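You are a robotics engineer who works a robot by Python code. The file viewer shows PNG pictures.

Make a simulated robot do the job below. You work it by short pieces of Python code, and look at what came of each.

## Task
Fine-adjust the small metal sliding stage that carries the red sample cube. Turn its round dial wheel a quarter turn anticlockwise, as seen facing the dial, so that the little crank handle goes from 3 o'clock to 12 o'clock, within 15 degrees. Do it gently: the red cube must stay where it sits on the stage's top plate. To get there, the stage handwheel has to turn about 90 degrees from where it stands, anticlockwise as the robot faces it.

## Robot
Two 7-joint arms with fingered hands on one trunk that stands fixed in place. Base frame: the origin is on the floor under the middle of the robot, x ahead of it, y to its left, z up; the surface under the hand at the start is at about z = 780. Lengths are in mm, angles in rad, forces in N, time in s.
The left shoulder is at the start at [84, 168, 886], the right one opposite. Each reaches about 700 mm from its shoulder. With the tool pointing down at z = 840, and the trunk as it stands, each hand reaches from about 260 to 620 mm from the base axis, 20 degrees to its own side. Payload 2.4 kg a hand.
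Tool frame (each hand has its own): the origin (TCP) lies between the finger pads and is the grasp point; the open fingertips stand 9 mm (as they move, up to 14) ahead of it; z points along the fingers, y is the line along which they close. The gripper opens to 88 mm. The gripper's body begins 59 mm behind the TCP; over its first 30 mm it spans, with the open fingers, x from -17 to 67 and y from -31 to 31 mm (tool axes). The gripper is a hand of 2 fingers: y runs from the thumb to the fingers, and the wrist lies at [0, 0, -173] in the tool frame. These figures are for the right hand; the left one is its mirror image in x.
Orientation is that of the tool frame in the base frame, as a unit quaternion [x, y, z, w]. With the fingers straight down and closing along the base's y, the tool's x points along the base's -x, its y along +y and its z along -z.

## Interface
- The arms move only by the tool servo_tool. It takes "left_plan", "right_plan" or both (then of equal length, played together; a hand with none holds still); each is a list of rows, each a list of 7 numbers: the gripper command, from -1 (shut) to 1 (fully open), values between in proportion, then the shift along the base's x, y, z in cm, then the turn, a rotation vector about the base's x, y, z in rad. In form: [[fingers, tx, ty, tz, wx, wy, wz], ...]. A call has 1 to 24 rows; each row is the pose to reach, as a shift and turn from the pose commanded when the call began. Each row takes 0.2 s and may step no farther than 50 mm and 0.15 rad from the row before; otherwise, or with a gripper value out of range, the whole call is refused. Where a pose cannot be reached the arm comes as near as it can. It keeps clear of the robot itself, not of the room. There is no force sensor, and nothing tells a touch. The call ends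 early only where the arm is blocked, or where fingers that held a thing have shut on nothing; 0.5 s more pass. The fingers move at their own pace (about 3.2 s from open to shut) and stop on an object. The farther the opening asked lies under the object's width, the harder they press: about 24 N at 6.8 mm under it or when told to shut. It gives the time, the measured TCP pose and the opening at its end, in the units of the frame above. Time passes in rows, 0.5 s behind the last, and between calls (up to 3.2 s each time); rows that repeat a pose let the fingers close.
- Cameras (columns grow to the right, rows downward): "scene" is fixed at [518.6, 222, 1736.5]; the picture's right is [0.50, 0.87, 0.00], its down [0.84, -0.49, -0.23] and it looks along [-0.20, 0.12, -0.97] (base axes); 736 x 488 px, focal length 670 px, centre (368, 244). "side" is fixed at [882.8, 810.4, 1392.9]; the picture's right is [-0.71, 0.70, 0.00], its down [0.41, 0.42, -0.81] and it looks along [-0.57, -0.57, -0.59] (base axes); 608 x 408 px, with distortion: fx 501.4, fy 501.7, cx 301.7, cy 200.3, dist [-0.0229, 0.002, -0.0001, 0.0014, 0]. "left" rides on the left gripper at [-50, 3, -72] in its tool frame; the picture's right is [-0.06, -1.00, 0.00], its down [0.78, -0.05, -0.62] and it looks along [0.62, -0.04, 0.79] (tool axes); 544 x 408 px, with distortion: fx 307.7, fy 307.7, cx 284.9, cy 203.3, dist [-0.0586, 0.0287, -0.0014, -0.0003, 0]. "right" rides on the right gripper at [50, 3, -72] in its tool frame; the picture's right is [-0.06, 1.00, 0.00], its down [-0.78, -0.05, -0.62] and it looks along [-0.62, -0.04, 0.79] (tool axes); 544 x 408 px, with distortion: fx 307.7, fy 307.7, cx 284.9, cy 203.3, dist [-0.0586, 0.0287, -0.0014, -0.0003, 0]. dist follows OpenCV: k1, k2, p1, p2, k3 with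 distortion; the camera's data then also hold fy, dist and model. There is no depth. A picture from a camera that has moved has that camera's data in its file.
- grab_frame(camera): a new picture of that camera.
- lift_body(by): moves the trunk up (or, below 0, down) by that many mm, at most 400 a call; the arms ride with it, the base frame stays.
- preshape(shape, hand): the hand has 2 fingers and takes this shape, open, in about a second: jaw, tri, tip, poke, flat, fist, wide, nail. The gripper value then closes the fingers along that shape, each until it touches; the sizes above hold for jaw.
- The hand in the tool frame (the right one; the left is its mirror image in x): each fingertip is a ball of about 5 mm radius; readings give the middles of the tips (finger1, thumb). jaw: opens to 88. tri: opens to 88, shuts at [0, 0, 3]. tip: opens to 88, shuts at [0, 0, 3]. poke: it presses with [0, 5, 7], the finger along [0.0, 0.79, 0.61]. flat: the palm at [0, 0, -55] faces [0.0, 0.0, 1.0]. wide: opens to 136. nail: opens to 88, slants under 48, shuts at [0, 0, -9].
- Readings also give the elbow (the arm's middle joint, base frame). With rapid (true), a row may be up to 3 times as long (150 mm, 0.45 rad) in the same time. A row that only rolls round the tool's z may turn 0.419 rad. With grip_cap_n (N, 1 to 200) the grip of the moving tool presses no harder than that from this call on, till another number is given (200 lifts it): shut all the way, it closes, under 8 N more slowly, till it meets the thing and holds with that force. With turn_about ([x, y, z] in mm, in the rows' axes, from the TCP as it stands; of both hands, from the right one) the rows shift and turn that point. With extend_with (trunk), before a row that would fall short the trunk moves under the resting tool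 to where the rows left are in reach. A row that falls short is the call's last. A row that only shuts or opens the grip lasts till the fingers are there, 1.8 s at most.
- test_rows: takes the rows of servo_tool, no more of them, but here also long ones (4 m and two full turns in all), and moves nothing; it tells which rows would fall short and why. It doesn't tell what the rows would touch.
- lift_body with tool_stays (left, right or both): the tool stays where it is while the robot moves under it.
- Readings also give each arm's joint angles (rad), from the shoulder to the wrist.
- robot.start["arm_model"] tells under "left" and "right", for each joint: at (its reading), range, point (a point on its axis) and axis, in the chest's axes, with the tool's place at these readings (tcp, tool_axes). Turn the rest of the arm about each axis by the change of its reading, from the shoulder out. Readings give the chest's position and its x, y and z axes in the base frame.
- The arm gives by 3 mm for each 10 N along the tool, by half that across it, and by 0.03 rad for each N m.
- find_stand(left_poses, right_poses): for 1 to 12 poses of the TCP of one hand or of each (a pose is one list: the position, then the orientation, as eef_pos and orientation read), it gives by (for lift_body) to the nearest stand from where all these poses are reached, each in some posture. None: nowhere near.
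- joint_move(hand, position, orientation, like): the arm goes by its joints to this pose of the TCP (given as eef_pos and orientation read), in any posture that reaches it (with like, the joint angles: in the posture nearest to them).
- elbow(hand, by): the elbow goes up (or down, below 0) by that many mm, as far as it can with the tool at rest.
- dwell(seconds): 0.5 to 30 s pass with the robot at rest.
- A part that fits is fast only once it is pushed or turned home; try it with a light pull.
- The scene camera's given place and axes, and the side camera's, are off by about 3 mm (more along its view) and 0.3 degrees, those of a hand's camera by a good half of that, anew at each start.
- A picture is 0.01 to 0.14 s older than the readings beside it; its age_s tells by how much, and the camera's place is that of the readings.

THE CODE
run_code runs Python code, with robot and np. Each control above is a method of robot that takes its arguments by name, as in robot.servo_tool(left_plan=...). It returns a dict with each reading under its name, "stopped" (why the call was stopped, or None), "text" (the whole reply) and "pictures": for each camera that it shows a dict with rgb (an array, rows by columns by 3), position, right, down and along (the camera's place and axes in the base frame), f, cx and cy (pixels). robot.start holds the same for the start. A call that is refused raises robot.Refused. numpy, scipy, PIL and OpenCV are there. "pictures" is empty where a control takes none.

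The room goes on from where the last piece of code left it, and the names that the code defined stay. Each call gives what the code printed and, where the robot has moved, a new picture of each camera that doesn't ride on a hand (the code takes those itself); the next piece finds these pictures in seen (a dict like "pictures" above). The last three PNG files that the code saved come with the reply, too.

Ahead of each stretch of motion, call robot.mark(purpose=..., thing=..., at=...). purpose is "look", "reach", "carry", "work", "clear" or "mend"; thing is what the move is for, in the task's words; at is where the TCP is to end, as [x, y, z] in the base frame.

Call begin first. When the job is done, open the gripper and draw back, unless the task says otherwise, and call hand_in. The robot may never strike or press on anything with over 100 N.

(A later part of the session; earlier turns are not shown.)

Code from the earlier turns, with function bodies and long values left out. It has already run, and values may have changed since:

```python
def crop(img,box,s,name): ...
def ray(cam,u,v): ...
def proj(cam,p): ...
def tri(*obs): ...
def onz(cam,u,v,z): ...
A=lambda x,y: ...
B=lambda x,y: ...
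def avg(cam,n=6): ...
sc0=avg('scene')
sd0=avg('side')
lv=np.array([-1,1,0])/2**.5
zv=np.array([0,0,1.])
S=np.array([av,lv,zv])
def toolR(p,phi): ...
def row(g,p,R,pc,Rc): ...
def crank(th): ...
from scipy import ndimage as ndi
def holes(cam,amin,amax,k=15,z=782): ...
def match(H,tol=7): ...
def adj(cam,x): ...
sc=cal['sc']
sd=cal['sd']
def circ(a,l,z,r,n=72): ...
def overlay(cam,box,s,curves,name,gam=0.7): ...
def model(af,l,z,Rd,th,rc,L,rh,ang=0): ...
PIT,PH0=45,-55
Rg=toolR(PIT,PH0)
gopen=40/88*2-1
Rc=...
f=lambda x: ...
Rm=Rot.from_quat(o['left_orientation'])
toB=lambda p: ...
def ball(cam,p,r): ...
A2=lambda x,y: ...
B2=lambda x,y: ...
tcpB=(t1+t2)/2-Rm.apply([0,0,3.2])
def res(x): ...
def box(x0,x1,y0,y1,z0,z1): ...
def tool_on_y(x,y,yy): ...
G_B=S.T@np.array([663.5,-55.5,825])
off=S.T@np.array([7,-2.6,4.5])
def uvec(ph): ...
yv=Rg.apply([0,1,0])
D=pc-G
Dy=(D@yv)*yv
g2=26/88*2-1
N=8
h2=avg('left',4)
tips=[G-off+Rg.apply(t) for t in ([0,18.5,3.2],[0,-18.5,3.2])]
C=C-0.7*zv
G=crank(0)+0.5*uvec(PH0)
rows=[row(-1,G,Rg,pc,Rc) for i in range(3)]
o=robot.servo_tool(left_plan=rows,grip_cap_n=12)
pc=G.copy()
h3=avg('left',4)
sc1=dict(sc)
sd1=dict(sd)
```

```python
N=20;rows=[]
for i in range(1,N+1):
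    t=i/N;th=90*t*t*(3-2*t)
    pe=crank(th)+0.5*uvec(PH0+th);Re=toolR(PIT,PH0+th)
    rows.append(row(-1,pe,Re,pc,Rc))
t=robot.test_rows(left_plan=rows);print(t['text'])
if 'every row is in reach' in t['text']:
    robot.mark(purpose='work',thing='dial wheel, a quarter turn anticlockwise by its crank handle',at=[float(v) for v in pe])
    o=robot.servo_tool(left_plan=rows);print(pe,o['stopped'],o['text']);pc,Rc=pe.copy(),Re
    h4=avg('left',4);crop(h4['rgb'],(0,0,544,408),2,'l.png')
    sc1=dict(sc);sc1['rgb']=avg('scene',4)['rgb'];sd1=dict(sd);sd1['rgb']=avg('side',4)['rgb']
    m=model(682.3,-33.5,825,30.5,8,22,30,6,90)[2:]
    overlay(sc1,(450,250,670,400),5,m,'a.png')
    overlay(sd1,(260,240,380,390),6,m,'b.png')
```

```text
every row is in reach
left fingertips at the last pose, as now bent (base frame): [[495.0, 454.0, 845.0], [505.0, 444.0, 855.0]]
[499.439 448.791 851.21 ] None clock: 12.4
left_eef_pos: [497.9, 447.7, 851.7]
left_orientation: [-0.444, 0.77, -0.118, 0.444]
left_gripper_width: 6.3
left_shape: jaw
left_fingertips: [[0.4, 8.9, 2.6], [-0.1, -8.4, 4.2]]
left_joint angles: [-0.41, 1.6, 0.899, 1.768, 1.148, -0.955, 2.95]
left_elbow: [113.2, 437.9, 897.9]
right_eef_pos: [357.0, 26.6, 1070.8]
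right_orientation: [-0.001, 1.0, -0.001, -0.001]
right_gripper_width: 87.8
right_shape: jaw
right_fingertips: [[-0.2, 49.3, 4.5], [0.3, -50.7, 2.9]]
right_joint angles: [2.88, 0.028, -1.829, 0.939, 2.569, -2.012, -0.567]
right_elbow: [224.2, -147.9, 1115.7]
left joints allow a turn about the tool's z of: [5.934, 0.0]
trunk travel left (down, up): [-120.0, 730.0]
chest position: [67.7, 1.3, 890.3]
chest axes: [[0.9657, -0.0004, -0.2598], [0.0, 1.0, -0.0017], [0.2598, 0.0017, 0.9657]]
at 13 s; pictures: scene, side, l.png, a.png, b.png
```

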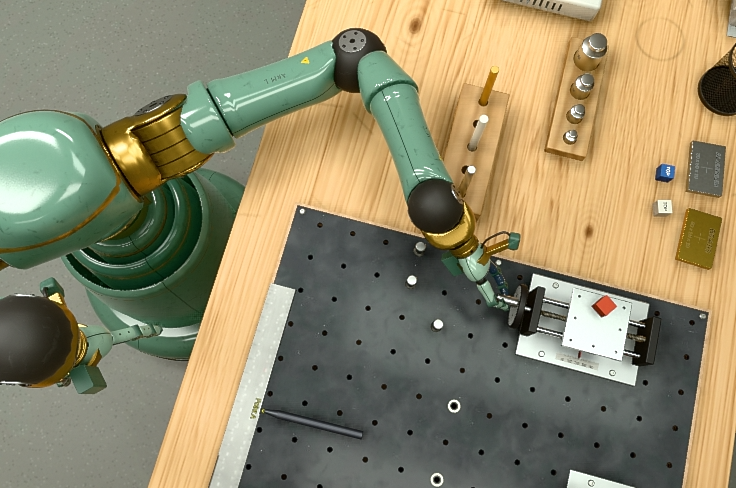

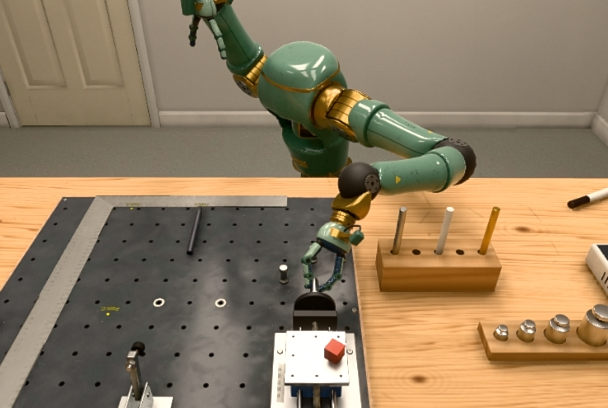

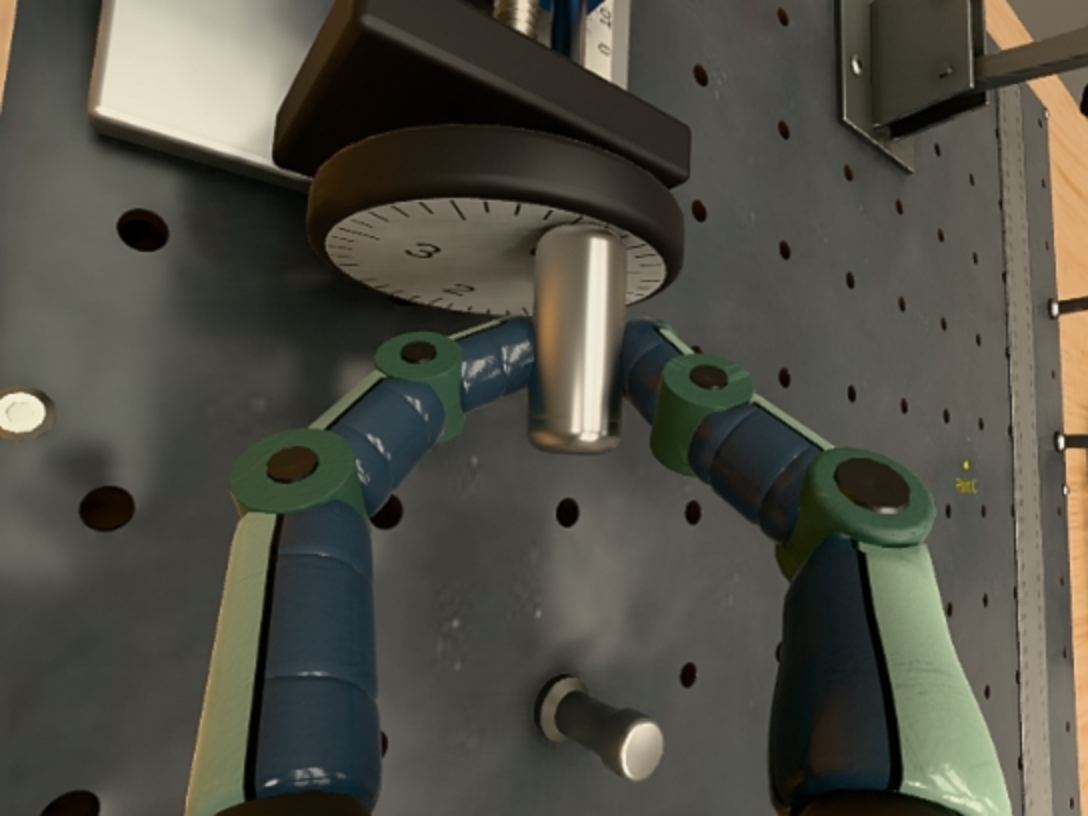

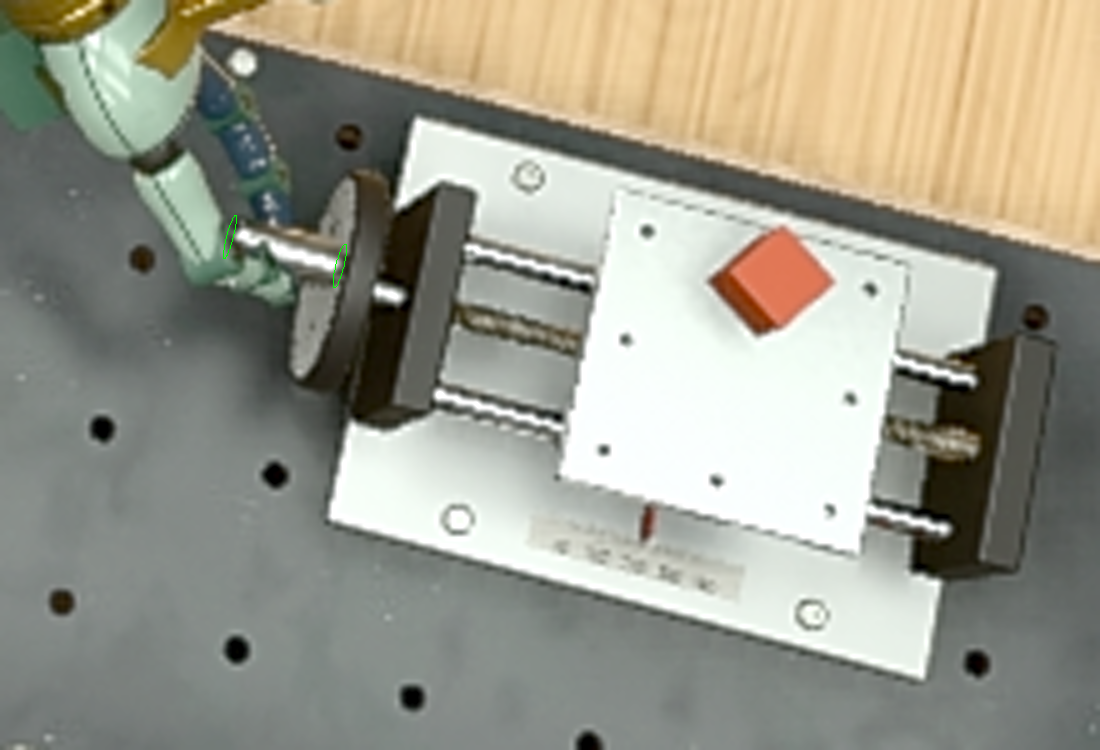

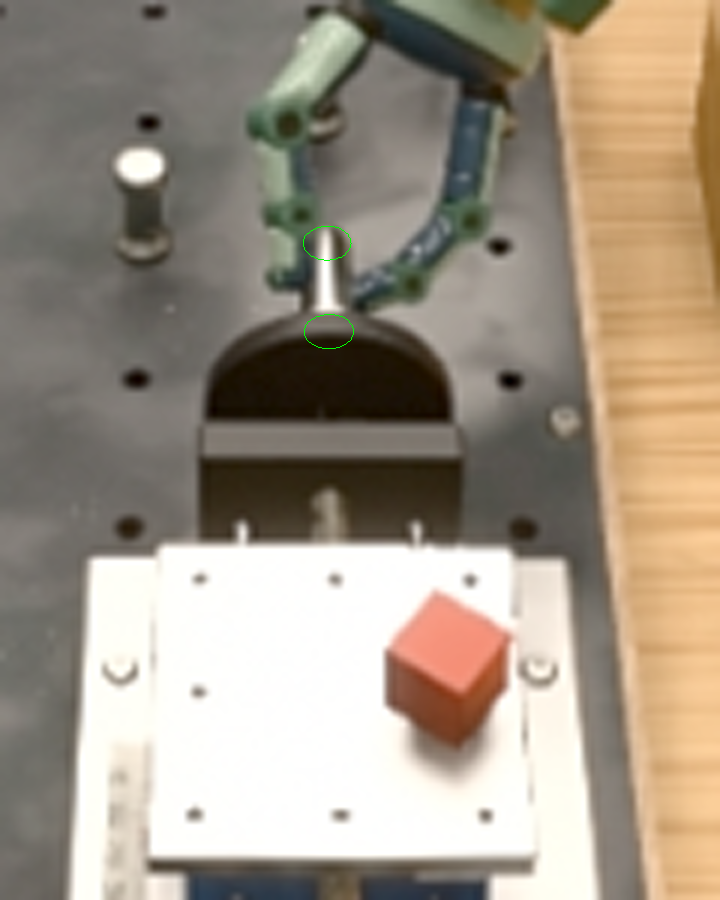

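```python
pend=pc+S.T@np.array([-50,0,110])
rows=[row(gopen,pc,Rc,pc,Rc)]
N=11
for i in range(1,N+1):
    t=i/N;s_=t*t*(3-2*t)
    Re=toolR(PIT,PH0+90-20*s_)
    rows.append(row(gopen+(1-gopen)*max(0,(t-0.2)/0.8),pc+(pend-pc)*s_,Re,pc,Rc))
t=robot.test_rows(left_plan=rows);print(t['text'])
if 'every row is in reach' in t['text']:
    robot.mark(purpose='clear',thing='crank handle of the stage dial wheel',at=[float(v) for v in pend])
    o=robot.servo_tool(left_plan=rows);print(o['stopped'],o['text']);pc,Rc=pend.copy(),Re
    h5=avg('left',4);crop(h5['rgb'],(0,0,544,408),2,'l.png')
    sc1=dict(sc);sc1['rgb']=avg('scene',6)['rgb'];sd1=dict(sd);sd1['rgb']=avg('side',6)['rgb']
    overlay(sc1,(470,250,690,400),5,m,'a.png')
    overlay(sd1,(260,250,380,400),6,m,'b.png')
    def red(cam,b):
        w=cam['rgb'][b[1]:b[3],b[0]:b[2]].astype(float);k=(w[...,0]-w[...,1])>55
        v,u=ndi.center_of_mass(k);return (cam,u+b[0],v+b[1])
    for a,b in((sc,sd),(sc1,sd1)):print('cube',S@tri(red(a,(588,293,622,322)),red(b,(320,336,349,368)))[0])
```

```text
every row is in reach
left fingertips at the last pose, as now bent (base frame): [[458.0, 420.0, 958.0], [470.0, 409.0, 961.0]]
None clock: 16.1
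left_eef_pos: [462.7, 412.8, 962.2]
left_orientation: [-0.396, 0.827, 0.035, 0.397]
left_gripper_width: 87.5
left_shape: jaw
left_fingertips: [[0.2, 48.6, 4.0], [-0.2, -48.7, 2.6]]
left_joint angles: [-0.192, 1.85, 0.986, 1.751, 1.285, -1.499, 2.791]
left_elbow: [138.4, 419.8, 964.0]
right_eef_pos: [357.0, 26.8, 1070.7]
right_orientation: [-0.001, 1.0, -0.001, -0.001]
right_gripper_width: 87.8
right_shape: jaw
right_fingertips: [[-0.2, 49.3, 4.5], [0.3, -50.7, 2.9]]
right_joint angles: [2.88, 0.028, -1.829, 0.939, 2.569, -2.012, -0.567]
right_elbow: [224.2, -147.9, 1115.7]
left joints allow a turn about the tool's z of: [5.76, -0.175]
trunk travel left (down, up): [-120.0, 730.0]
chest position: [67.7, 1.3, 890.2]
chest axes: [[0.9656, -0.0004, -0.2598], [0.0, 1.0, -0.0017], [0.2598, 0.0016, 0.9656]]
cube [791.244  -9.922 862.905]
cube [790.14   -9.887 862.952]
at 16 s; pictures: scene, side, l.png, a.png, b.png
```

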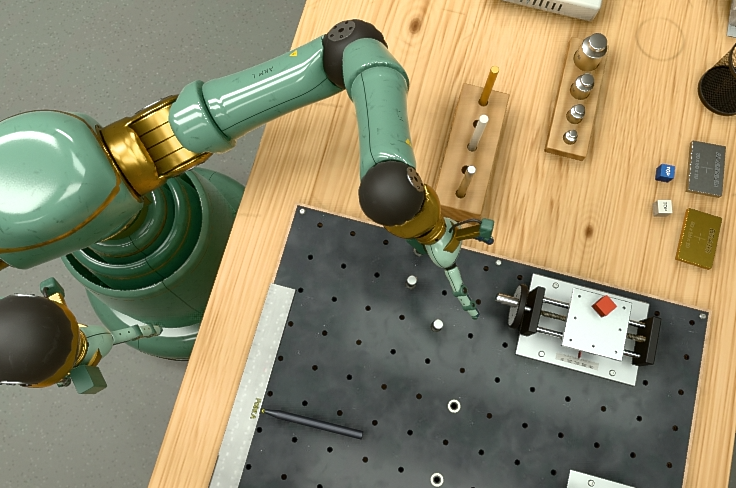

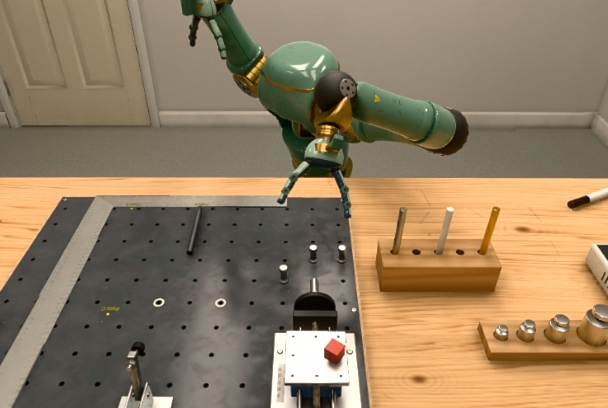

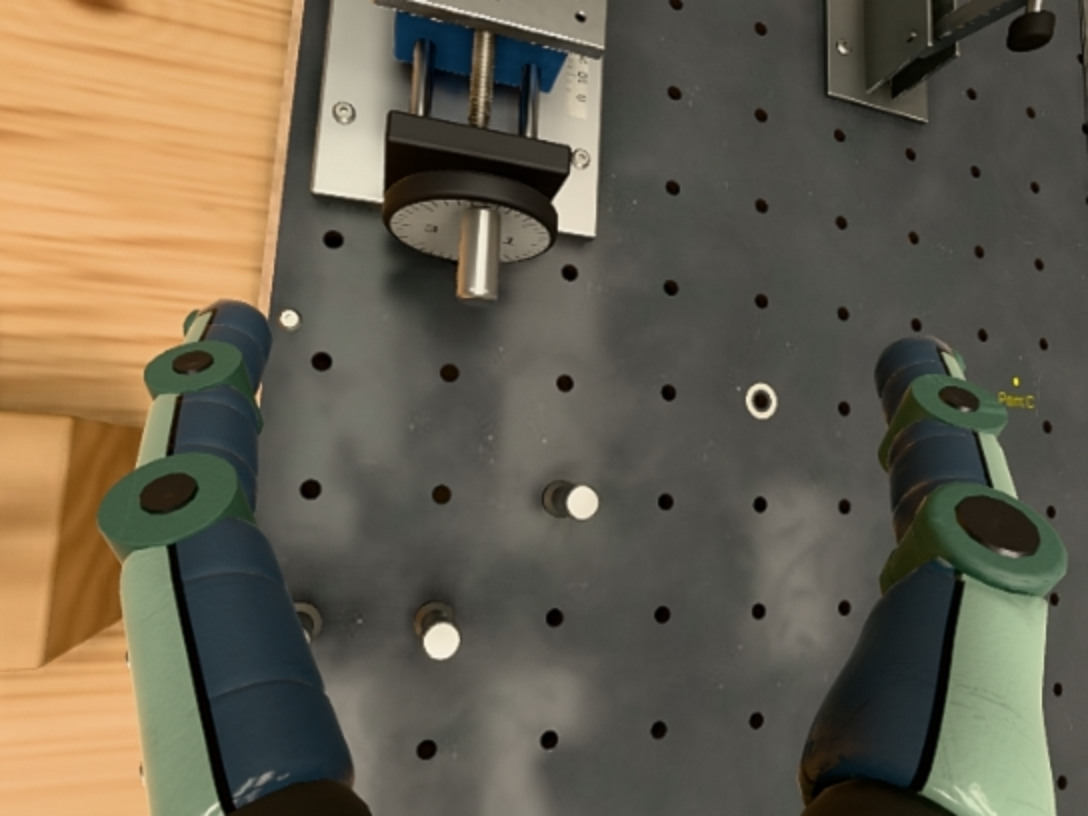

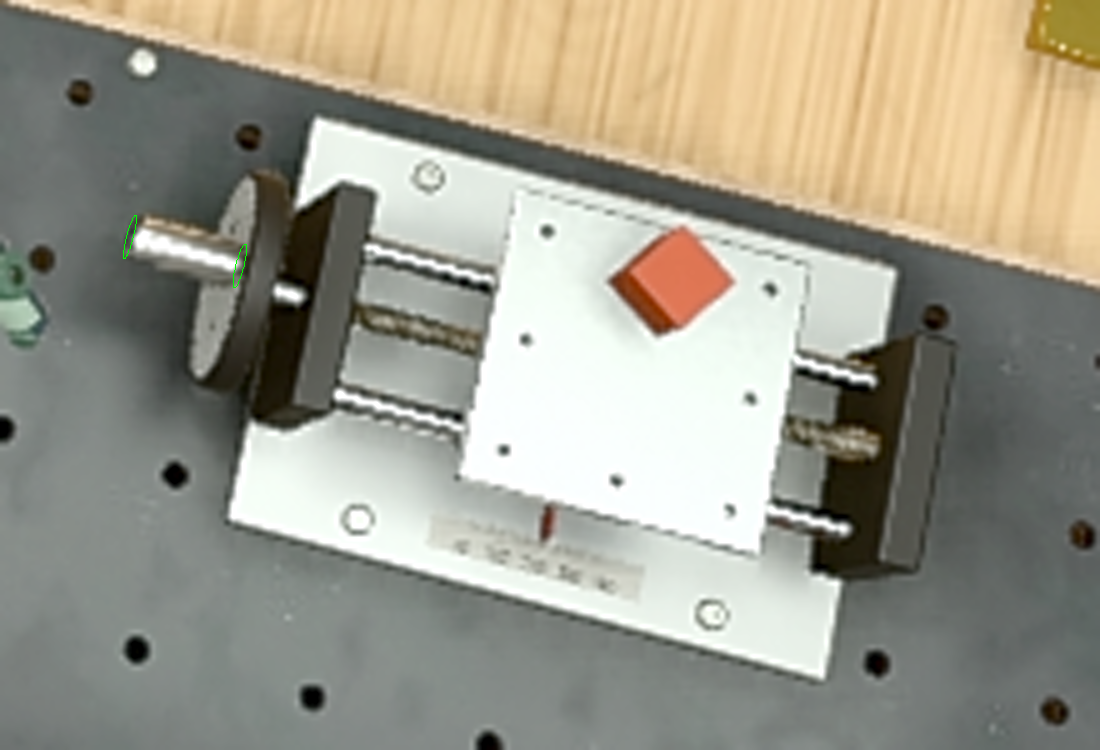

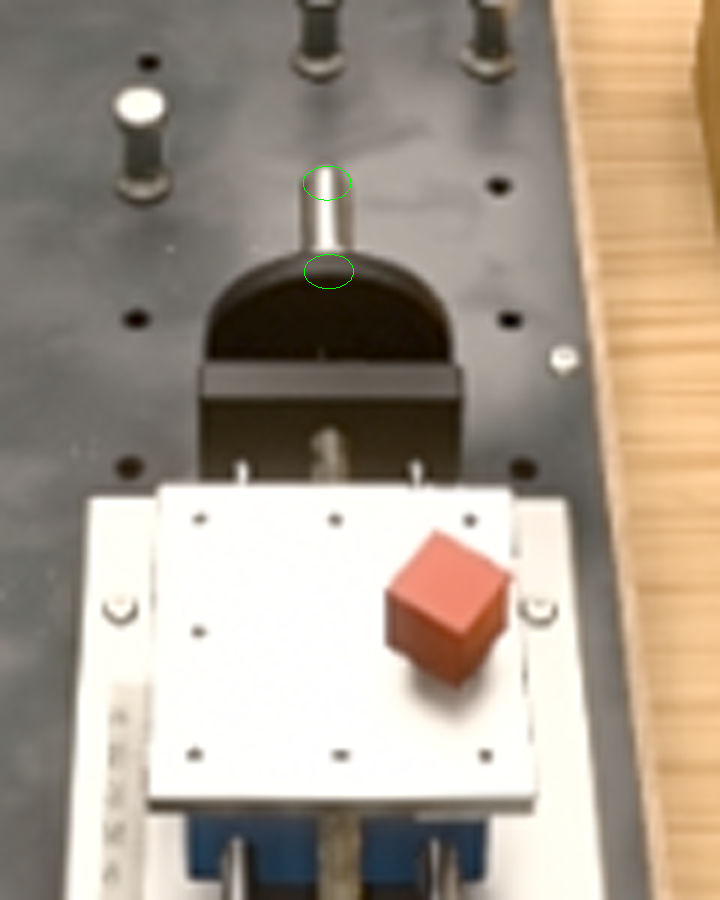

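Request:
hand_in()

```text
Handed in.
```

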